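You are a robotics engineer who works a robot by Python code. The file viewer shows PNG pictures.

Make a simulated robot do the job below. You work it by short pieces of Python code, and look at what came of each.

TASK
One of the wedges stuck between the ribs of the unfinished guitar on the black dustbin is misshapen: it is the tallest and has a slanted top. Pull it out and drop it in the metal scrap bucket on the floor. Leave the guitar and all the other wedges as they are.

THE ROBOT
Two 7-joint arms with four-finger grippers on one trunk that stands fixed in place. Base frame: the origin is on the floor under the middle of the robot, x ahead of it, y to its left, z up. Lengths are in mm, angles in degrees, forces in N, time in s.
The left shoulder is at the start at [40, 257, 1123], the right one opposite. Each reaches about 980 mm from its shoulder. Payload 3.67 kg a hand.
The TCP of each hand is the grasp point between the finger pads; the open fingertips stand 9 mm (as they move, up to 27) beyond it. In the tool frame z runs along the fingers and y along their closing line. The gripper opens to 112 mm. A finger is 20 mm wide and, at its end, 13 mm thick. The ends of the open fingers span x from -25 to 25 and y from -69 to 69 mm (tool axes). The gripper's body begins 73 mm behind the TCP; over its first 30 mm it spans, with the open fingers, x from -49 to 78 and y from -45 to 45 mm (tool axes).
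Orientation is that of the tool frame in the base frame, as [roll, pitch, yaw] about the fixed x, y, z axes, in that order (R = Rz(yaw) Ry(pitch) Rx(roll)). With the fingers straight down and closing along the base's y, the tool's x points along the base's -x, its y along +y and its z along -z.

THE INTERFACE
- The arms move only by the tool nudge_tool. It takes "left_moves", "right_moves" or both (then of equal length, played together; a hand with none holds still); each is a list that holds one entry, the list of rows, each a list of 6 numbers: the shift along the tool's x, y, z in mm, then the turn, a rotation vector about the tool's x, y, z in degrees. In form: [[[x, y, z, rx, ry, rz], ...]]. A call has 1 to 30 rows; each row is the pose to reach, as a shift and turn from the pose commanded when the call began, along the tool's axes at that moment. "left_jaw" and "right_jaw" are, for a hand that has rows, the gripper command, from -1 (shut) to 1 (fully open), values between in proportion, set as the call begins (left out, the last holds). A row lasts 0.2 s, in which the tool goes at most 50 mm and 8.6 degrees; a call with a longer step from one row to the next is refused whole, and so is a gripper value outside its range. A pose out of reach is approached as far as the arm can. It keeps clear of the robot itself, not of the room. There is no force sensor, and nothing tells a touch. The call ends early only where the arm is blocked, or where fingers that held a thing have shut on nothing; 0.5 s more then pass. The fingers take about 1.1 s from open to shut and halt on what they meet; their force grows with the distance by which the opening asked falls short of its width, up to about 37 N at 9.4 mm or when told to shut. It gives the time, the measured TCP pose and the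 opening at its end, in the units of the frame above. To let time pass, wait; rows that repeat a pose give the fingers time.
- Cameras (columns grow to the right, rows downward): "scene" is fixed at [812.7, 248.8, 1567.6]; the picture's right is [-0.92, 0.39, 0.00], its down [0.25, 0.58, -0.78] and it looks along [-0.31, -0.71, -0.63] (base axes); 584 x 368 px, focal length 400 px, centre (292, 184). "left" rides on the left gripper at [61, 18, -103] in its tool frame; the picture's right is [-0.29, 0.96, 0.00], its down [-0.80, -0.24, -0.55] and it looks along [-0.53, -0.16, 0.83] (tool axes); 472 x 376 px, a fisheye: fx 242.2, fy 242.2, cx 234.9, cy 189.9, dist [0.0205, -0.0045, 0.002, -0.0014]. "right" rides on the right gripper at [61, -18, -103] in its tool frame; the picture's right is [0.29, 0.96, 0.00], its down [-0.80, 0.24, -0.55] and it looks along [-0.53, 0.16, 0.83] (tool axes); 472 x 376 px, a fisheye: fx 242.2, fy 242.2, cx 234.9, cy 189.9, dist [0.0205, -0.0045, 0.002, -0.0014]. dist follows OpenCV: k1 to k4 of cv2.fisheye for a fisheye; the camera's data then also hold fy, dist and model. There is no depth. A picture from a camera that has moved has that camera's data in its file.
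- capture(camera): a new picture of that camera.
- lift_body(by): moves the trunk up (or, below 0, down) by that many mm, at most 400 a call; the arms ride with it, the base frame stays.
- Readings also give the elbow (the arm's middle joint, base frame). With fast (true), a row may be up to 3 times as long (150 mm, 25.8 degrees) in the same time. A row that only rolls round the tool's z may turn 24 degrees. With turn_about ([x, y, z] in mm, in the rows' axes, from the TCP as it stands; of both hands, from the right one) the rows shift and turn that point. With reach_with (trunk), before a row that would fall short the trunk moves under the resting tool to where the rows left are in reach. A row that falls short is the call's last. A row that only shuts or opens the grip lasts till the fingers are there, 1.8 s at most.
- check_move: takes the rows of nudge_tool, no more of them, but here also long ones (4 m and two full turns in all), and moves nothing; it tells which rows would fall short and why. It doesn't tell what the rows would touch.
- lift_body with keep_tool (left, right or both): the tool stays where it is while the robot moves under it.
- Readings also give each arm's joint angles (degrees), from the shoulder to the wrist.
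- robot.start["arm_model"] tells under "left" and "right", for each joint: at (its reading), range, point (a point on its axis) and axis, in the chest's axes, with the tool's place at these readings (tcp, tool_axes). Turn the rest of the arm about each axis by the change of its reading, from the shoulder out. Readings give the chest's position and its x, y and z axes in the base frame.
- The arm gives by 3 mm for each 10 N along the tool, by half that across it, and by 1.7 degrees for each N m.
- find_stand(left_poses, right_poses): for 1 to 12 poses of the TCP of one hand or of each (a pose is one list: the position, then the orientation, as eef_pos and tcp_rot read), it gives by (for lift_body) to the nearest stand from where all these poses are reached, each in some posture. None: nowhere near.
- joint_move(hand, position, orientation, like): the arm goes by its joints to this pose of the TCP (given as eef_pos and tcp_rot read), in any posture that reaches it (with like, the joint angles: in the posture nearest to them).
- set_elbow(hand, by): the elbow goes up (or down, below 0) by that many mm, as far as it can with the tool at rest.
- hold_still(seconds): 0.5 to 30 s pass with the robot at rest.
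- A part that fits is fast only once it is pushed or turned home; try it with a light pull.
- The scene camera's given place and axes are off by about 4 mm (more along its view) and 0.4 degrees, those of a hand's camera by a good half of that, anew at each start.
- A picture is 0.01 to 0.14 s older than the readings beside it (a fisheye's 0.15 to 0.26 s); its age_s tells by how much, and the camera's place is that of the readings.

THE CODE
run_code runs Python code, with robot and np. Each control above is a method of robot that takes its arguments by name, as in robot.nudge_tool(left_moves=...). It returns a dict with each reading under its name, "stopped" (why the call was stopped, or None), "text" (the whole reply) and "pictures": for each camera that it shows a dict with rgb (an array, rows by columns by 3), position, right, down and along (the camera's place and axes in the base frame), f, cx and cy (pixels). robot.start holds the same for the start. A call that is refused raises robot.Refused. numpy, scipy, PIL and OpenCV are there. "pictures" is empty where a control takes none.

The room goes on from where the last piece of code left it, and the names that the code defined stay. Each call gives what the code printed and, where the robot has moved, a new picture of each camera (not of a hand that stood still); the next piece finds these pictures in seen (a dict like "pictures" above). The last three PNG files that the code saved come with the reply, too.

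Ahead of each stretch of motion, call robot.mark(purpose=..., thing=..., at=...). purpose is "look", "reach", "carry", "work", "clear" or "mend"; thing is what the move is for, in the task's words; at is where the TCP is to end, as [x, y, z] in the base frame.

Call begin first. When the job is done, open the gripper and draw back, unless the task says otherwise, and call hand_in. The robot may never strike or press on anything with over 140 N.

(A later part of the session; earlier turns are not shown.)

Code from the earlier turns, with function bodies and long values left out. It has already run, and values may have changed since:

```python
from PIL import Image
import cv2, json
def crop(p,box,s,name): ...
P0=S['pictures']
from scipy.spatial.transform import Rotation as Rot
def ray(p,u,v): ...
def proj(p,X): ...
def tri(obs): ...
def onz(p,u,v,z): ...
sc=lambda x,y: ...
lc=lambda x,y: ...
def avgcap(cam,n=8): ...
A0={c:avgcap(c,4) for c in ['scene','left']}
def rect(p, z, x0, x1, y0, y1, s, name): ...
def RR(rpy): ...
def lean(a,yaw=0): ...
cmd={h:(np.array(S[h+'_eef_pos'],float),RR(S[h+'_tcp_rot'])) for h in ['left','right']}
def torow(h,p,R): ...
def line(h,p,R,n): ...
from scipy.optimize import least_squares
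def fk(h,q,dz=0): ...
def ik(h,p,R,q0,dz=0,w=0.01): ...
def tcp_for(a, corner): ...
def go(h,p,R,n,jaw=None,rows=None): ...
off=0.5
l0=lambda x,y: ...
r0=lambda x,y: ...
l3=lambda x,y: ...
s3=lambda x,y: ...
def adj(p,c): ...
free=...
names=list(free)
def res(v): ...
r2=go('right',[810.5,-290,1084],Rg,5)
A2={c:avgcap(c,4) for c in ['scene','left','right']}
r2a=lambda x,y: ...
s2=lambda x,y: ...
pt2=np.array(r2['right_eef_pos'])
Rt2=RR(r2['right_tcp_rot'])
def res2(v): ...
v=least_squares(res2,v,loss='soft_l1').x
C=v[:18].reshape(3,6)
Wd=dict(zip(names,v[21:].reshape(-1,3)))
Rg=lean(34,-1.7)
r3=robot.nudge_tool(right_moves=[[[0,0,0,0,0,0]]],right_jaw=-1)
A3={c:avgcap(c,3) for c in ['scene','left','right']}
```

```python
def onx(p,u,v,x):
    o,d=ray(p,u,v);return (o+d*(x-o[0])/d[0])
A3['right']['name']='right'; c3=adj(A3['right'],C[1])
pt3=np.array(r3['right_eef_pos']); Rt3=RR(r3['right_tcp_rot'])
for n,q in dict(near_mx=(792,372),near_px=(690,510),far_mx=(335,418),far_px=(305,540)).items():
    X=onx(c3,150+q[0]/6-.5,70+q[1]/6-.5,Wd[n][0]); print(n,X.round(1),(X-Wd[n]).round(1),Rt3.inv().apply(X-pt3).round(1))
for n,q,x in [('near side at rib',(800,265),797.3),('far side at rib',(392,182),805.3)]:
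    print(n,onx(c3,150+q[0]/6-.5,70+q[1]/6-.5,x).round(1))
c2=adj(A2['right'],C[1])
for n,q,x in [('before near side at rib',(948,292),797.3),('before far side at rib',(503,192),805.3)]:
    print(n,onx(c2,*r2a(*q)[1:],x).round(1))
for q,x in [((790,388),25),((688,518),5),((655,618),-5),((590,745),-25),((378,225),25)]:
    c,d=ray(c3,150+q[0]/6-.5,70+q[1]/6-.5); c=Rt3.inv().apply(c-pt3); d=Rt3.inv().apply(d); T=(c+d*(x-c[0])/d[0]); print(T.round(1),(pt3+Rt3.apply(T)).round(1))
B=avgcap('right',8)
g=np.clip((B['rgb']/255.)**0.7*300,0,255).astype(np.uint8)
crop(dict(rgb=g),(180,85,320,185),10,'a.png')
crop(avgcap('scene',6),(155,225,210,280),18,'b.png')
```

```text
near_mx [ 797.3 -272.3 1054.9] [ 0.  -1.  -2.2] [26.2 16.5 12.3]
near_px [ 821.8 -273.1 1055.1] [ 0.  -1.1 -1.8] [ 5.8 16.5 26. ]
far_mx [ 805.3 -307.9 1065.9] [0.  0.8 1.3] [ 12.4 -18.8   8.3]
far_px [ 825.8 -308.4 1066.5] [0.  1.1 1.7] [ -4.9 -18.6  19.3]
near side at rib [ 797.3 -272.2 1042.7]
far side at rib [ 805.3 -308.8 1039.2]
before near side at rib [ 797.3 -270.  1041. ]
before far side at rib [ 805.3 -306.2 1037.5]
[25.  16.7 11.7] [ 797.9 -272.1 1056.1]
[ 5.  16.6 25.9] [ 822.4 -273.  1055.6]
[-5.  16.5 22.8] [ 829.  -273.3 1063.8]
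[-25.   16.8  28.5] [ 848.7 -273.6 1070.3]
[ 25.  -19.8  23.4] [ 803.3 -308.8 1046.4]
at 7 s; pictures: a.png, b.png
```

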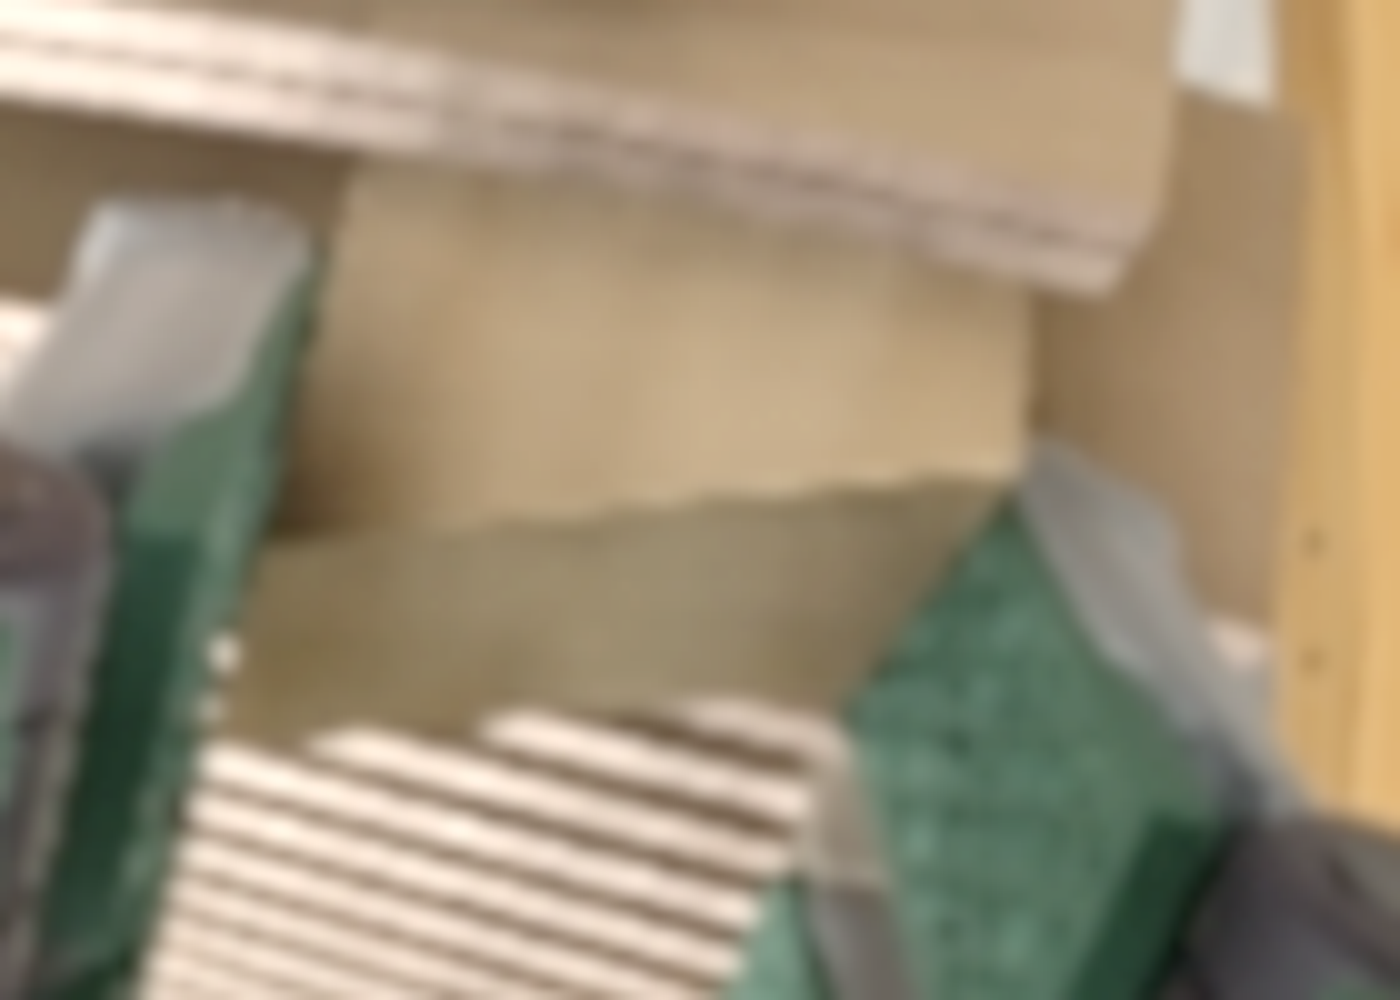

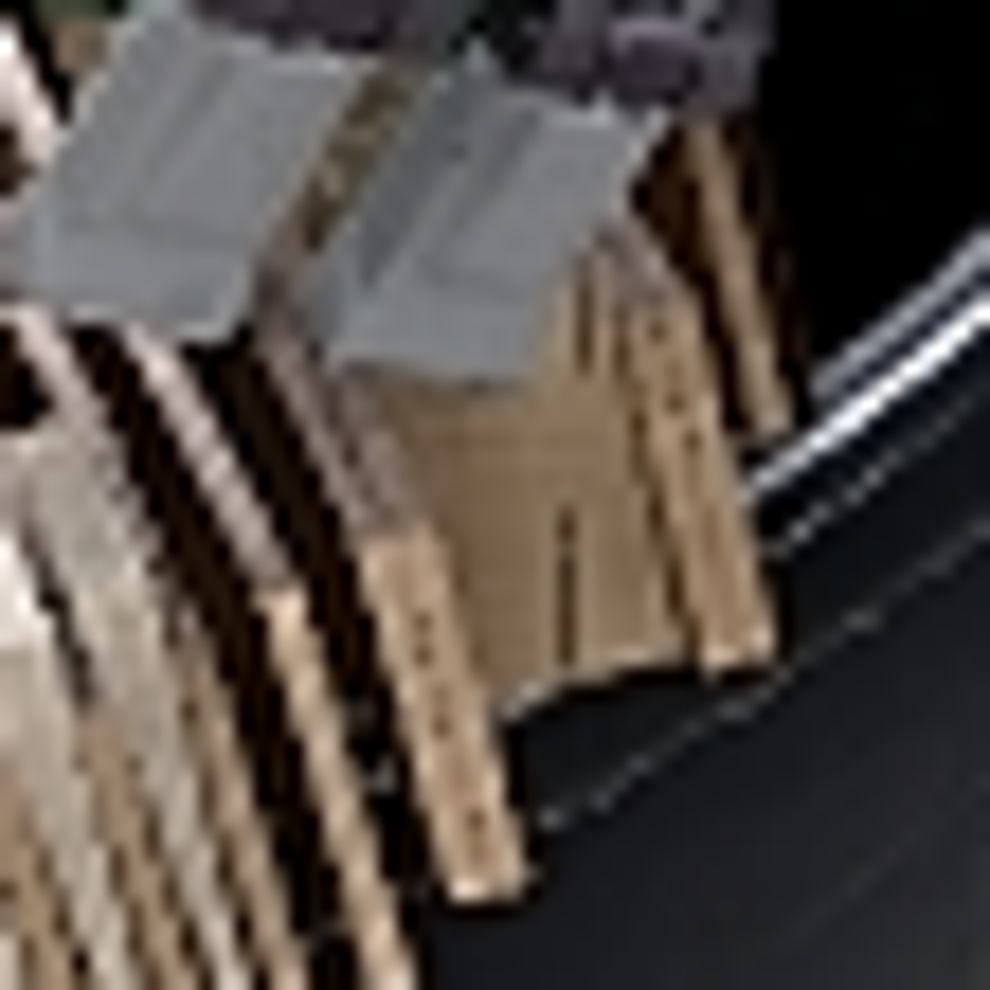

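```python
robot.mark(purpose='work',thing='misshapen wedge',at=[813,-291,1160])
r4=go('right',[813.8,-291.2,1092],Rg,4)
A4={c:avgcap(c,3) for c in ['scene','right']}
crop(A4['right'],(150,50,350,230),5,'a.png')
Image.fromarray(np.hstack([A3['scene']['rgb'][70:320,20:240],A4['scene']['rgb'][70:320,20:240]])).resize((1760,1000),Image.BICUBIC).save('b.png')
def shift(a,b,box):
    f=lambda p:cv2.cvtColor(p['rgb'][box[1]:box[3],box[0]:box[2]],cv2.COLOR_RGB2GRAY).astype(np.float32)
    return np.round(cv2.phaseCorrelate(f(a),f(b))[0],2)
print(shift(A0['scene'],A4['scene'],(40,230,140,310)),shift(A0['scene'],A4['scene'],(85,80,145,190)))
```

```text
clock: 8.4
left_eef_pos: [508.9, -28.4, 1253.4]
left_tcp_rot: [179.9, -0.1, -179.9]
left_finger_gap: 112.0
left_joint angles: [118.5, 11.3, -76.5, 71.6, 112.7, -115.3, 69.0]
left_elbow: [347.0, 293.6, 1299.8]
right_eef_pos: [811.7, -290.0, 1093.6]
right_tcp_rot: [179.9, 34.2, 178.1]
right_finger_gap: 36.2
right_joint angles: [-57.4, 145.9, 57.2, 67.5, 101.8, -58.9, 32.1]
right_elbow: [309.9, -432.4, 1273.9]
right joints allow a turn about the tool's z of: [140.0, -200.0]
trunk travel left (down, up): [-243.0, 271.0]
chest position: [5.1, -0.8, 1121.2]
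chest axes: [[1.0, 0.0, -0.0055], [0.0, 1.0, 0.0013], [0.0055, -0.0013, 1.0]]
[0.   0.02] [ 0. -0.]
at 8 s; pictures: scene, right, a.png, b.png
```

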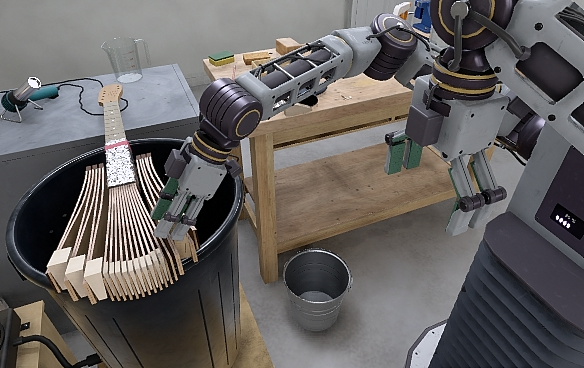

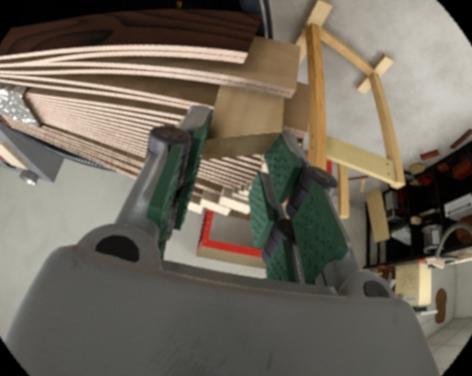

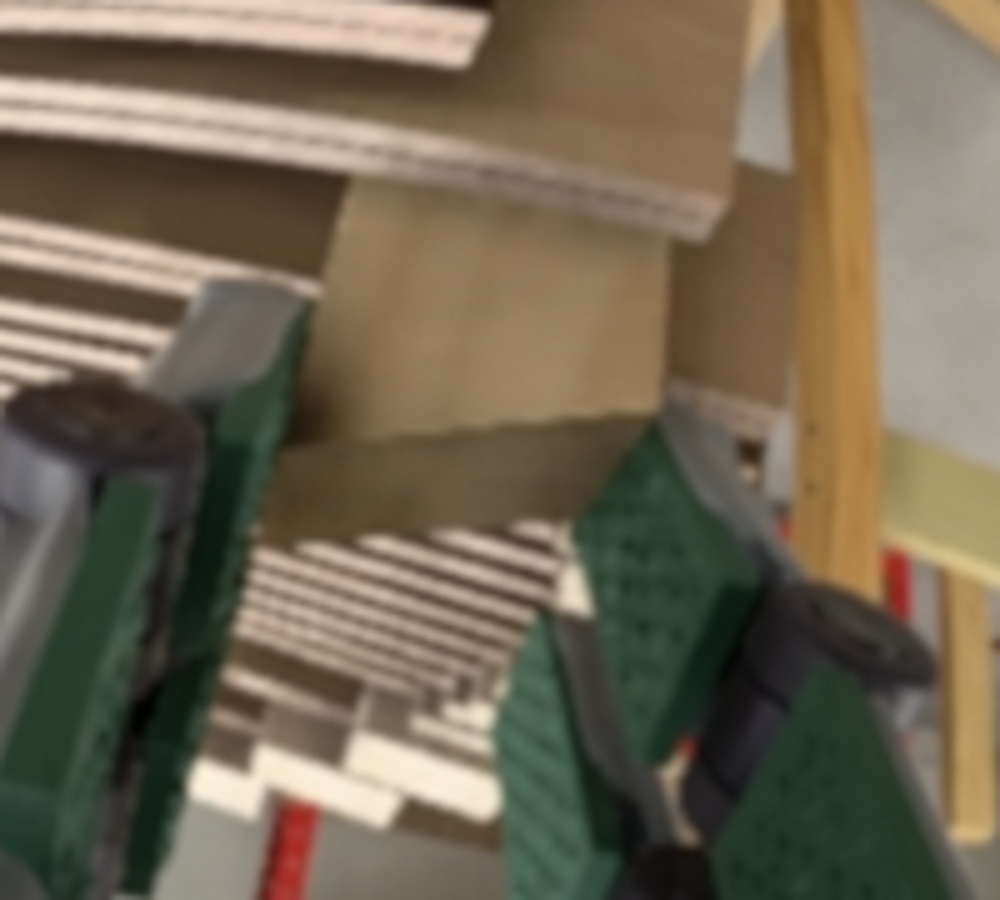

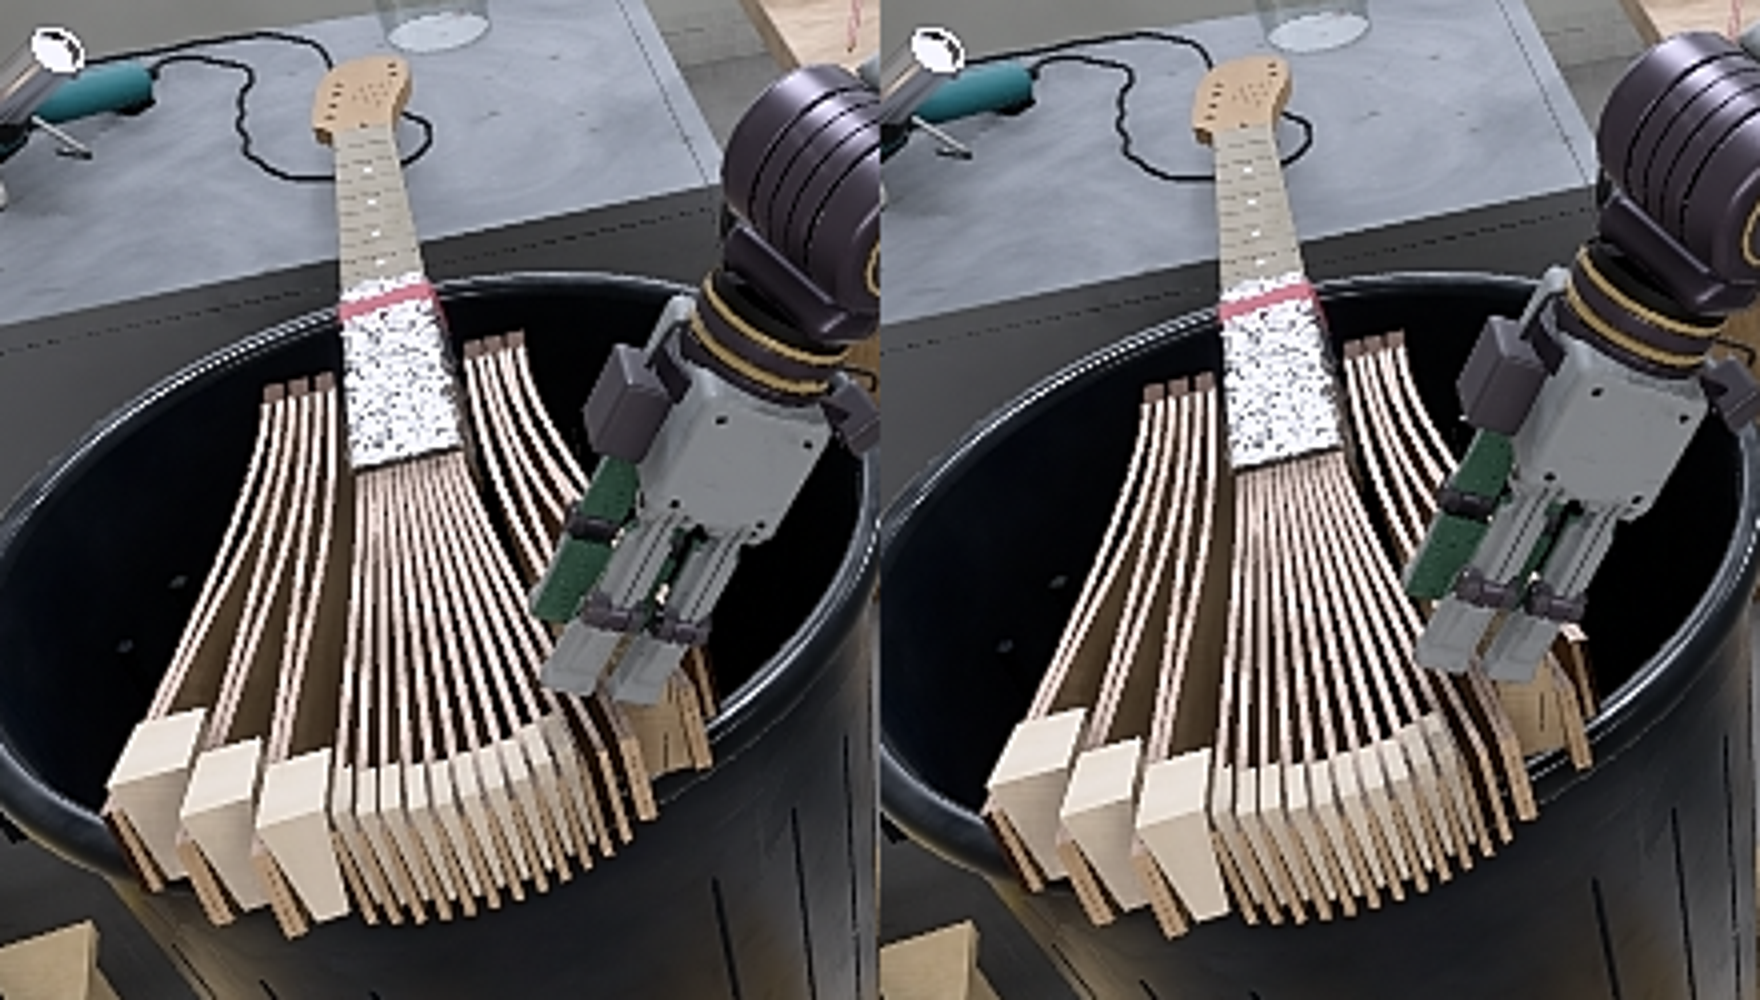

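```python
r5=go('right',[813.8,-291.2,1150],Rg,7)
A5={c:avgcap(c,2) for c in ['scene','right']}
print(shift(A0['scene'],A5['scene'],(40,230,140,310)),shift(A0['scene'],A5['scene'],(85,80,135,190)))
crop(A5['scene'],(20,120,260,320),5,'b.png')
cs=adj(P0['scene'],C[0]); cr=adj(P0['right'],C[1])
print('bench edge',[onz(cs,u/3,v/3,885) for u,v in [(742,385),(1000,325),(1235,272)]])
print('bin rim',[onz(cs,u/3,v/3,985) for u,v in [(735,590),(700,660),(640,745),(690,480),(560,420),(20,710)]])
print('bin rim r',[onz(cr,u/3,v/3,985) for u,v in [(340,655),(520,597),(650,612),(760,680),(828,780)]])
print('stand',tri([(cr,488/3,312/3),(adj(P0['left'],C[2]),290/3,437/3)]),tri([(cr,820/3,402/3),(adj(P0['left'],C[2]),572/3,332/3)]))
```

```text
clock: 10.3
left_eef_pos: [508.8, -28.4, 1253.4]
left_tcp_rot: [179.9, -0.1, -179.9]
left_finger_gap: 112.0
left_joint angles: [118.4, 11.4, -76.6, 71.9, 112.7, -115.2, 69.1]
left_elbow: [343.2, 294.1, 1298.5]
right_eef_pos: [812.1, -291.2, 1151.9]
right_tcp_rot: [180.0, 33.9, 178.2]
right_finger_gap: 36.2
right_joint angles: [-60.8, 145.8, 70.4, 62.2, 96.0, -68.7, 29.2]
right_elbow: [316.6, -428.8, 1264.9]
right joints allow a turn about the tool's z of: [140.0, -200.0]
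trunk travel left (down, up): [-243.0, 271.0]
chest position: [6.2, -1.8, 1122.8]
chest axes: [[1.0, 0.0, -0.0054], [0.0, 1.0, 0.0011], [0.0054, -0.0011, 1.0]]
[ 0.02 -0.02] [ 0.01 -0.  ]
bench edge [array([ 508.8, -851.3,  885. ]), array([ 184.3, -860.5,  885. ]), array([-156.7, -866.3,  885. ])]
bin rim [array([ 650.2, -411.1,  985. ]), array([ 695.9, -349. ,  985. ]), array([ 754.5, -288.1,  985. ]), array([ 641.7, -561.3,  985. ]), array([ 723.6, -697.5,  985. ]), array([1130.3, -482.6,  985. ])]
bin rim r [array([ 731.4, -711.4,  985. ]), array([ 633.1, -580.1,  985. ]), array([ 619.3, -493. ,  985. ]), array([ 656., -402.,  985.]), array([ 747.2, -308.6,  985. ])]
stand (array([ 640. , -771.1,  357.1]), [array([-0.1,  0.2]), array([-0. , -0.2])]) (array([ 645.8, -263.3,  343.1]), [array([-0.4,  0.7]), array([-0.1, -0.9])])
at 10 s; pictures: scene, right, b.png
```

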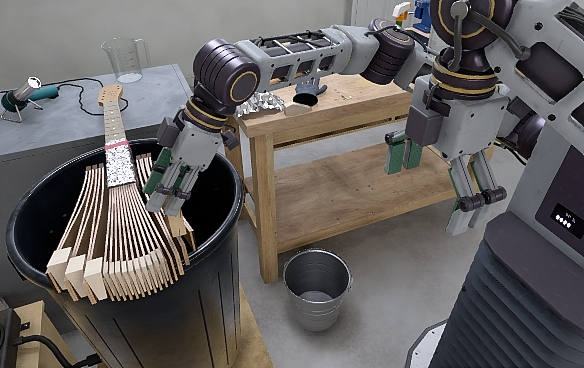

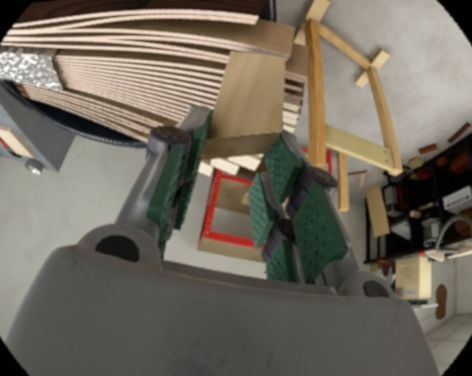

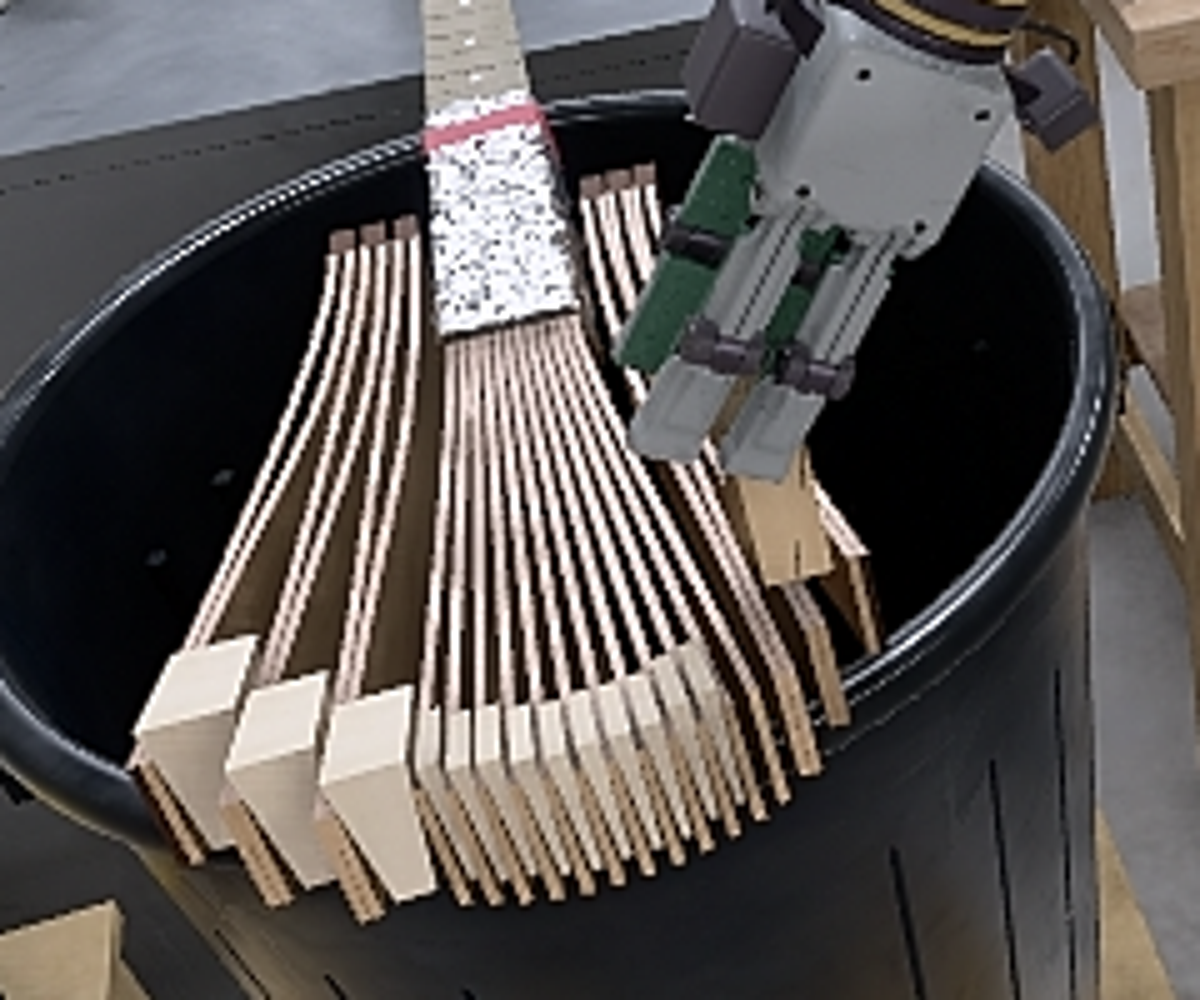

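```python
from scipy.interpolate import BSpline
def curve(h,ctrl,R,n,ramp=0.12):
    p0,R0=cmd[h]; c=np.array([p0]+list(ctrl),float); k=min(3,len(c)-1)
    t=np.r_[[0]*k,np.linspace(0,1,len(c)-k+1),[1]*k]; P=BSpline(t,c,k)(np.linspace(0,1,500))
    L=np.r_[0,np.cumsum(np.linalg.norm(np.diff(P,axis=0),axis=1))]
    tt=(np.arange(n)+.5)/n; w=np.minimum(1,np.minimum(tt,1-tt)/ramp); s=np.cumsum(w)/w.sum()
    rv=(R0.inv()*R).as_rotvec()
    poses=[(np.array([np.interp(x*L[-1],L,P[:,i]) for i in range(3)]),R0*Rot.from_rotvec(rv*x)) for x in s]
    print('len',L[-1].round(),'max step',(L[-1]*w.max()/w.sum()).round(1))
    return poses,[torow(h,*q) for q in poses]
for a,yw,z in [(25,-50,345),(20,-40,350),(30,-55,340)]:
    Rb=lean(a,yw); end=[312,-678,z]
    poses,rows=curve('right',[[700,-320,1175],[470,-470,1170],[350,-610,950],[315,-670,600],end],Rb,30)
    print(a,yw,robot.check_move(right_moves=[rows])['text'])
Rb=lean(25,-50); end=[312,-678,345]
poses,rows=curve('right',[[700,-320,1175],[470,-470,1170],[350,-610,950],[315,-670,600],end],Rb,30)
q=np.array(r5['right_joint angles'])
for p,R in poses:
    q,e=ik('right',p,R,q); pts=fk('right',q)[2]; print(p.round(),q,e,pts[3].round(),pts[5].round())
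```

```text
len 1243.0 max step 47.0
25 -50 every row is in reach
len 1238.0 max step 46.8
20 -40 every row is in reach
len 1248.0 max step 47.2
30 -55 every row is in reach
len 1243.0 max step 47.0
[ 808. -293. 1151.] [-61.4 146.   70.4  61.2  96.2 -68.6  28.6] 0.0 [ 315. -427. 1261.] [ 684. -289. 1335.]
[ 789. -298. 1155.] [-59.5 142.9  69.9  66.4  95.3 -69.5  31.4] 0.0 [ 302. -443. 1265.] [ 666. -293. 1339.]
[ 759. -309. 1160.] [-56.5 138.   69.2  74.2  94.  -71.1  35.2] 0.0 [ 280. -468. 1269.] [ 636. -301. 1345.]
[ 717. -326. 1165.] [-52.8 131.4  68.5  83.6  92.4 -73.6  39.4] 0.0 [ 249. -499. 1268.] [ 595. -315. 1350.]
[ 674. -347. 1166.] [-49.4 124.7  68.   91.9  90.9 -76.6  42.6] 0.0 [ 217. -528. 1260.] [ 555. -332. 1352.]
[ 633. -369. 1165.] [-46.3 117.8  67.7  99.2  89.5 -79.9  44.6] 0.0 [ 185. -553. 1246.] [ 515. -352. 1352.]
[ 594. -394. 1161.] [-43.7 110.7  67.7 105.7  88.1 -83.4  45.7] 0.0 [ 153. -574. 1225.] [ 477. -373. 1348.]
[ 555. -420. 1152.] [-41.6 103.3  68.  111.5  86.4 -87.   45.9] 0.0 [ 121. -591. 1197.] [ 440. -396. 1341.]
[ 519. -447. 1140.] [-40.2  95.6  68.6 116.6  84.4 -90.6  45.1] 0.0 [  89. -603. 1165.] [ 406. -419. 1329.]
[ 485. -474. 1122.] [-39.7  87.7  69.4 121.   82.  -93.6  43.4] 0.0 [  58. -608. 1128.] [ 374. -444. 1311.]
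[ 454. -500. 1098.] [-40.2  79.7  70.2 124.8  79.2 -95.6  41. ] 0.0 [  26. -607. 1091.] [ 346. -467. 1288.]
[ 428. -525. 1068.] [-41.6  71.9  70.7 127.9  75.9 -96.1  38.1] 0.0 [  -6. -599. 1056.] [ 321. -488. 1258.]
[ 407. -547. 1032.] [-43.8  64.7  70.4 130.   72.2 -94.8  35.1] 0.0 [ -38. -586. 1027.] [ 302. -508. 1224.]
[ 389. -567.  993.] [-46.3  58.4  69.1 131.2  68.3 -91.9  32.5] 0.0 [ -68. -571. 1005.] [ 287. -525. 1186.]
[ 375. -584.  952.] [-48.9  53.1  66.7 131.5  64.2 -87.9  30.5] 0.0 [ -94. -555.  990.] [ 276. -539. 1145.]
[ 364. -599.  909.] [-51.2  48.9  63.4 130.8  60.1 -83.2  29.3] 0.0 [-115. -539.  981.] [ 267. -551. 1102.]
[ 354. -612.  865.] [-52.9  45.8  59.4 129.2  56.1 -78.1  28.8] 0.0 [-131. -527.  974.] [ 259. -562. 1059.]
[ 346. -623.  820.] [-53.8  43.7  54.8 126.7  52.1 -73.   29. ] 0.0 [-141. -518.  969.] [ 254. -571. 1015.]
[ 339. -633.  775.] [-53.8  42.3  49.7 123.4  48.2 -68.1  29.8] 0.0 [-145. -510.  962.] [ 250. -579.  970.]
[ 333. -642.  729.] [-52.8  41.5  44.3 119.3  44.4 -63.5  30.9] 0.0 [-145. -505.  955.] [ 247. -585.  925.]
[ 328. -650.  683.] [-50.6  40.8  38.8 114.4  40.7 -59.2  32.2] 0.0 [-141. -501.  943.] [ 245. -591.  879.]
[ 324. -656.  636.] [-47.4  40.   33.3 108.9  37.3 -55.3  33.3] 0.0 [-133. -495.  929.] [ 244. -595.  834.]
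[ 321. -662.  590.] [-43.3  38.9  28.  102.5  34.1 -51.6  34.1] 0.0 [-121. -488.  911.] [ 243. -599.  787.]
[ 318. -666.  543.] [-38.5  37.4  23.2  95.4  31.1 -48.   34.6] 0.0 [-107. -479.  892.] [ 244. -601.  741.]
[ 316. -670.  496.] [-33.1  35.5  19.   87.4  28.5 -44.2  34.6] 0.0 [ -89. -468.  872.] [ 245. -603.  695.]
[ 314. -673.  449.] [-27.2  33.5  15.5  78.1  26.3 -40.1  34.1] 0.0 [ -65. -457.  852.] [ 247. -605.  649.]
[ 313. -676.  404.] [-20.8  31.5  12.5  67.6  24.8 -35.5  33.1] 0.0 [ -37. -445.  835.] [ 248. -606.  604.]
[ 312. -677.  371.] [-15.5  30.1  10.4  58.6  24.2 -31.5  31.9] 0.0 [ -11. -437.  824.] [ 250. -606.  571.]
[ 312. -678.  352.] [-11.8  29.4   9.2  52.3  24.3 -28.7  30.7] 0.0 [   8. -433.  819.] [ 251. -606.  552.]
[ 312. -678.  345.] [-10.4  29.2   8.7  50.   24.4 -27.7  30.2] 0.0 [  15. -431.  818.] [ 252. -606.  546.]
at 10 s; pictures: scene
```

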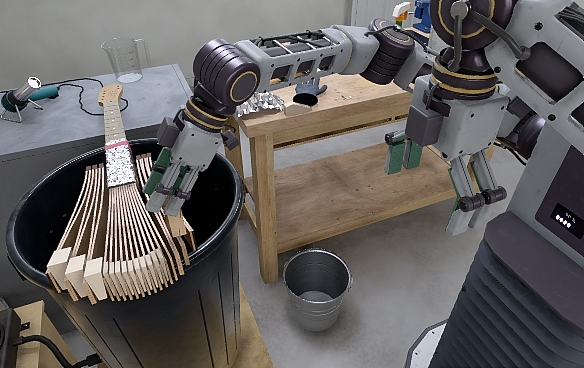

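```python
end=[314,-681,345]
poses,rows=curve('right',[[700,-320,1180],[470,-470,1170],[350,-610,950],[315,-670,600],end],Rb,30)
robot.mark(purpose='carry',thing='misshapen wedge',at=end)
r6=go('right',end,Rb,30,rows=rows)
A6={c:avgcap(c,2) for c in ['scene','right','left']}
crop(A6['scene'],(250,180,400,350),6,'a.png')
crop(A6['left'],(40,0,170,120),6,'b.png')
```

```text
len 1245.0 max step 47.1
clock: 17.5
left_eef_pos: [506.9, -28.9, 1253.5]
left_tcp_rot: [179.9, -0.1, -179.9]
left_finger_gap: 112.0
left_joint angles: [118.3, 11.4, -76.6, 71.6, 112.5, -115.2, 68.7]
left_elbow: [344.4, 294.7, 1294.3]
right_eef_pos: [312.9, -682.6, 347.9]
right_tcp_rot: [-179.8, 25.1, 130.2]
right_finger_gap: 36.2
right_joint angles: [-10.9, 26.4, 14.8, 51.8, 22.6, -29.4, 25.5]
right_elbow: [12.6, -422.2, 810.9]
right joints allow a turn about the tool's z of: [260.0, -360.0]
trunk travel left (down, up): [-243.0, 271.0]
chest position: [2.6, -2.5, 1122.5]
chest axes: [[1.0, 0.0, -0.0034], [0.0, 1.0, 0.002], [0.0034, -0.002, 1.0]]
at 17 s; pictures: scene, right, a.png, b.png
```

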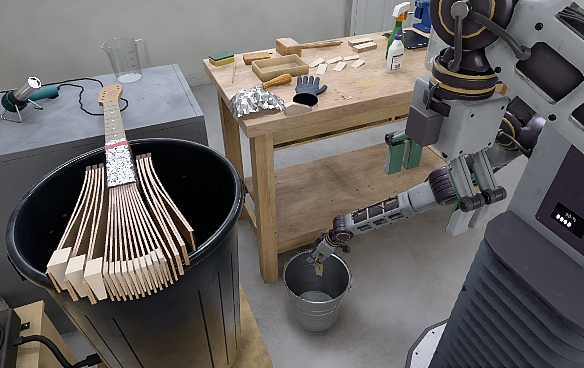

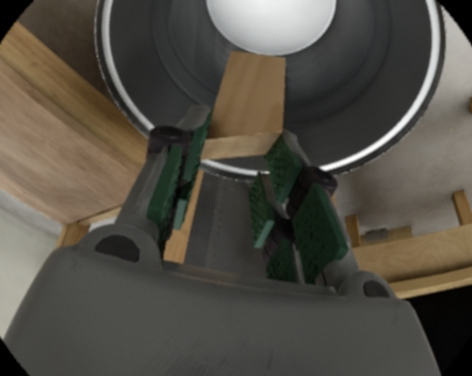

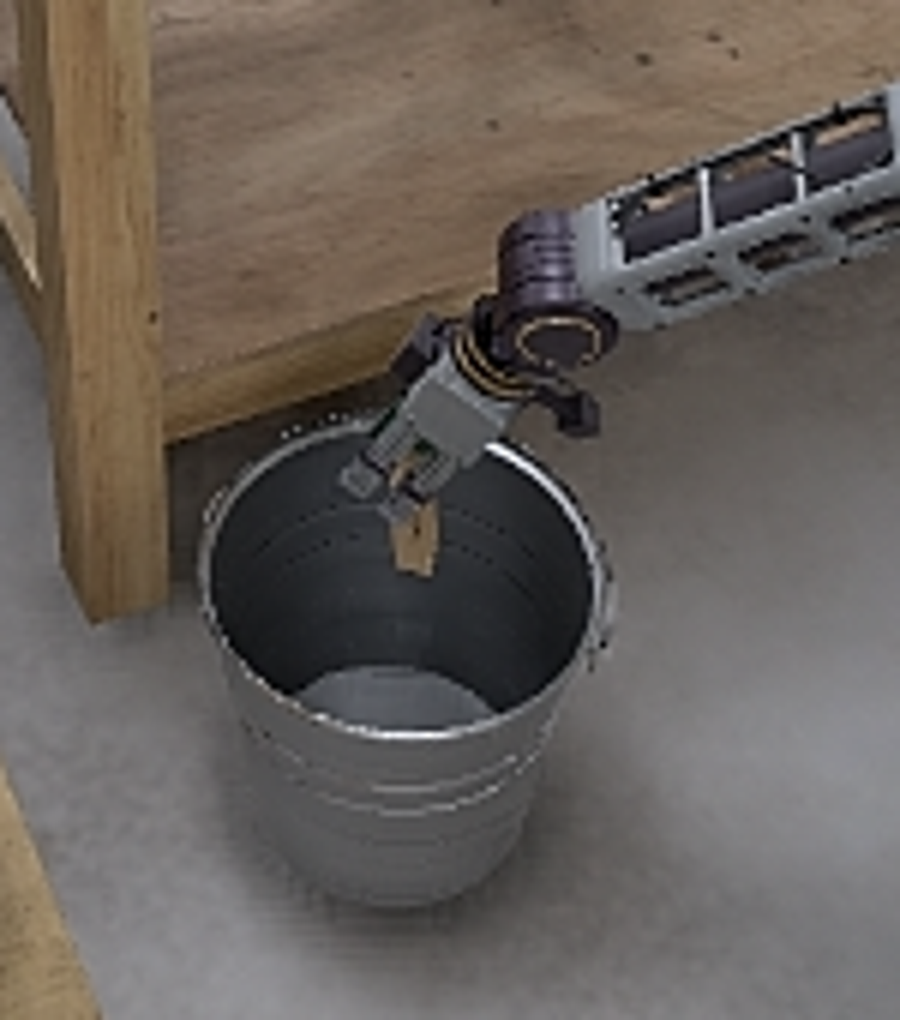

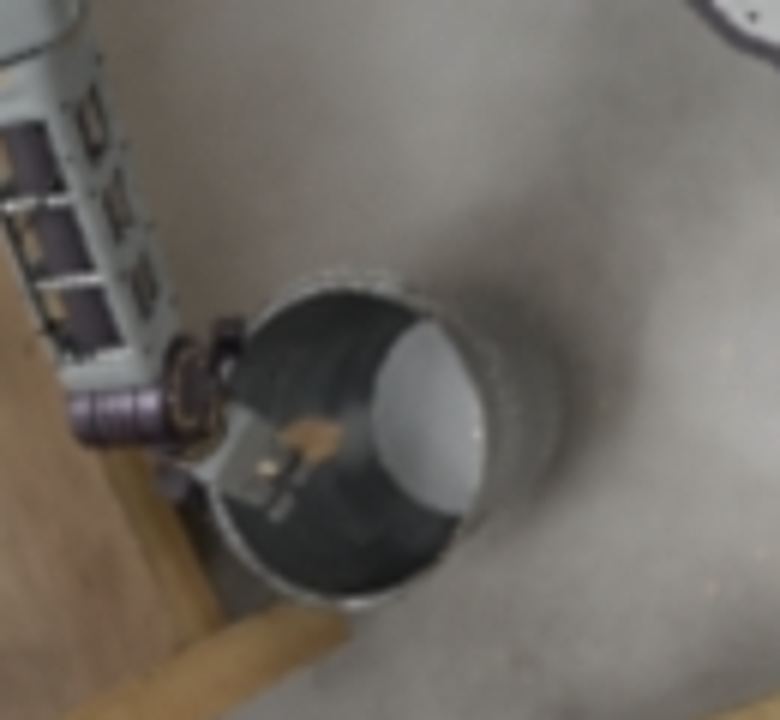

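```python
back=[305,-640,560]
robot.mark(purpose='clear',thing='misshapen wedge',at=back)
rows=[[0,0,0,0,0,0]]*3+line('right',back,Rb,8)
r7=go('right',back,Rb,0,jaw=1,rows=rows)
A7={c:avgcap(c,3) for c in ['scene','right']}
crop(A7['right'],(160,0,370,140),6,'a.png')
Image.fromarray(np.vstack([A0['scene']['rgb'][70:350,0:380],A7['scene']['rgb'][70:350,0:380]])).resize((950,1400),Image.BICUBIC).save('b.png')
print(shift(A0['scene'],A7['scene'],(40,230,140,310)),shift(A0['scene'],A7['scene'],(85,80,135,190)),shift(A0['scene'],A7['scene'],(280,255,360,340)))
```

```text
clock: 20.6
left_eef_pos: [506.9, -28.8, 1253.5]
left_tcp_rot: [179.9, -0.2, -179.9]
left_finger_gap: 112.0
left_joint angles: [118.3, 11.2, -76.6, 71.3, 112.5, -115.3, 68.6]
left_elbow: [347.5, 294.6, 1295.4]
right_eef_pos: [305.0, -641.1, 564.0]
right_tcp_rot: [-179.7, 24.9, 130.2]
right_finger_gap: 112.0
right_joint angles: [-36.6, 26.4, 28.9, 104.1, 22.5, -59.8, 36.6]
right_elbow: [-118.0, -427.6, 858.7]
right joints allow a turn about the tool's z of: [110.0, -260.0]
trunk travel left (down, up): [-243.0, 271.0]
chest position: [3.3, -2.8, 1121.2]
chest axes: [[1.0, 0.0, -0.0029], [0.0, 1.0, 0.0018], [0.0029, -0.0018, 1.0]]
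[ 0.02 -0.02] [ 0.02 -0.  ] [-0.05 -0.03]
at 21 s; pictures: scene, right, a.png, b.png
```

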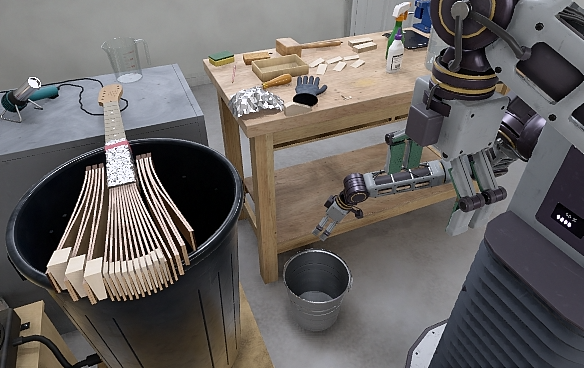

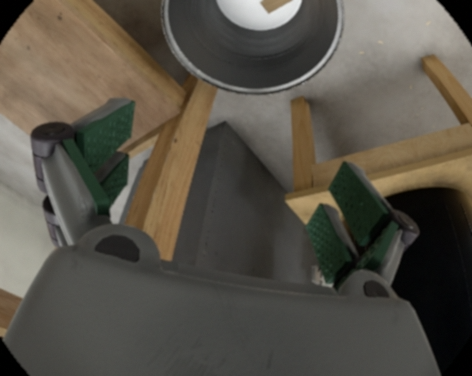

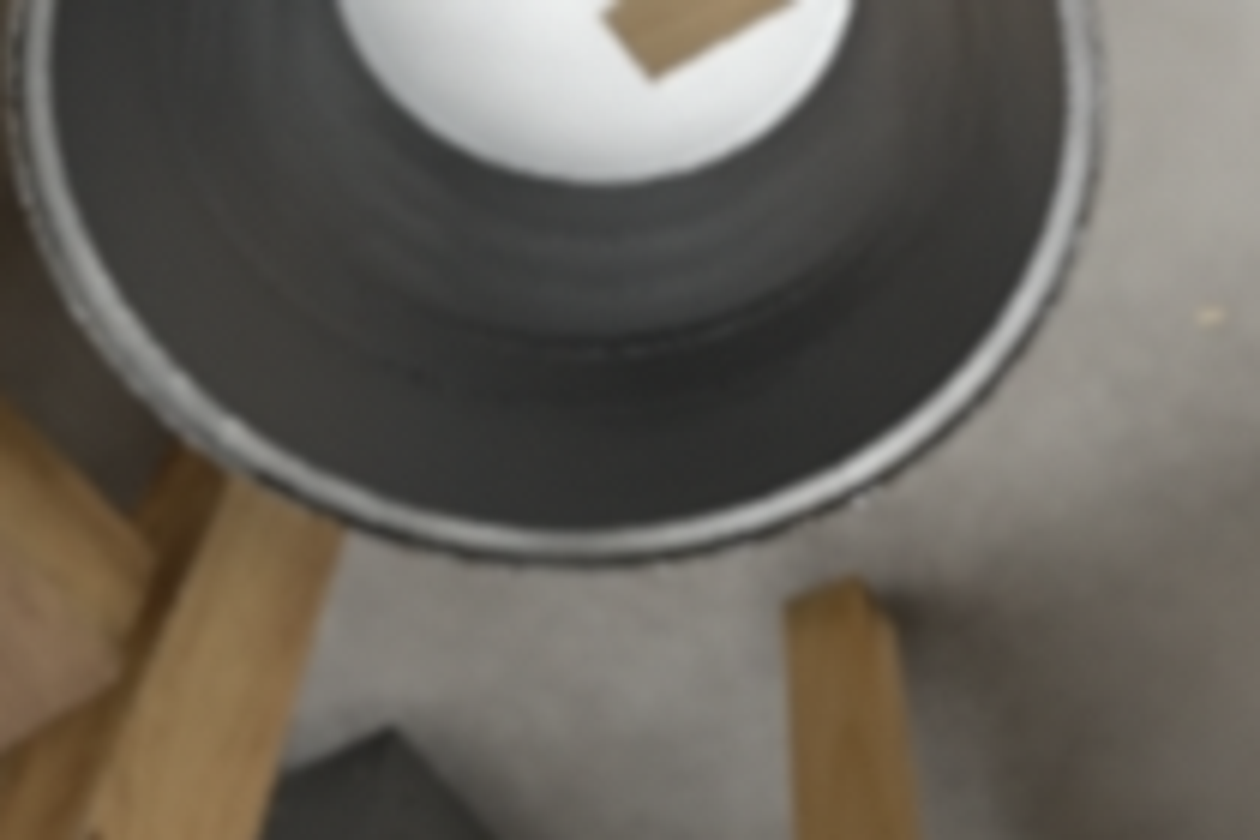

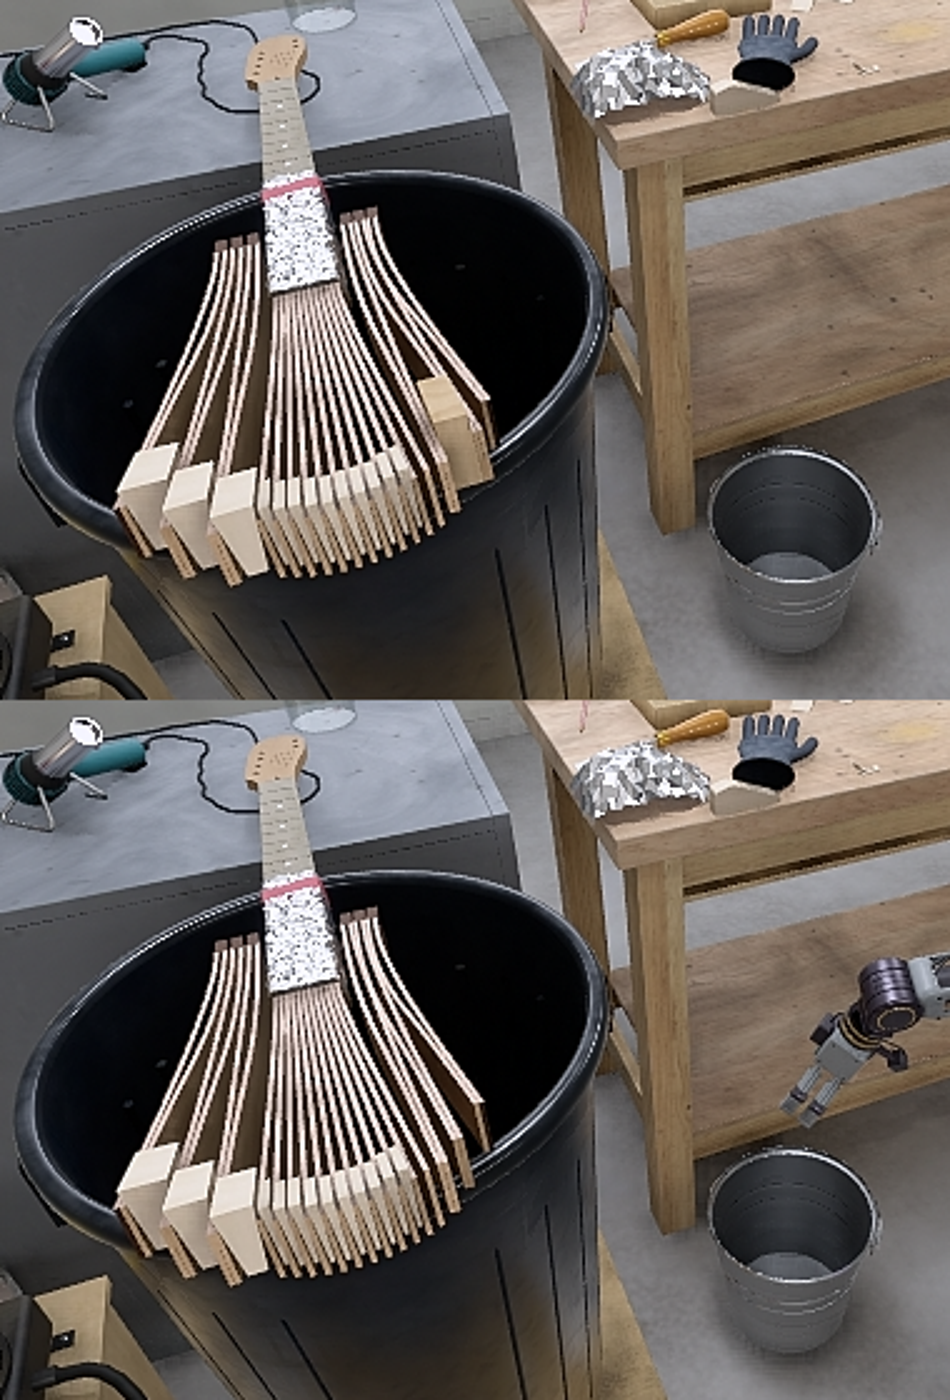

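Request:
hand_in()

```text
Handed in.
```

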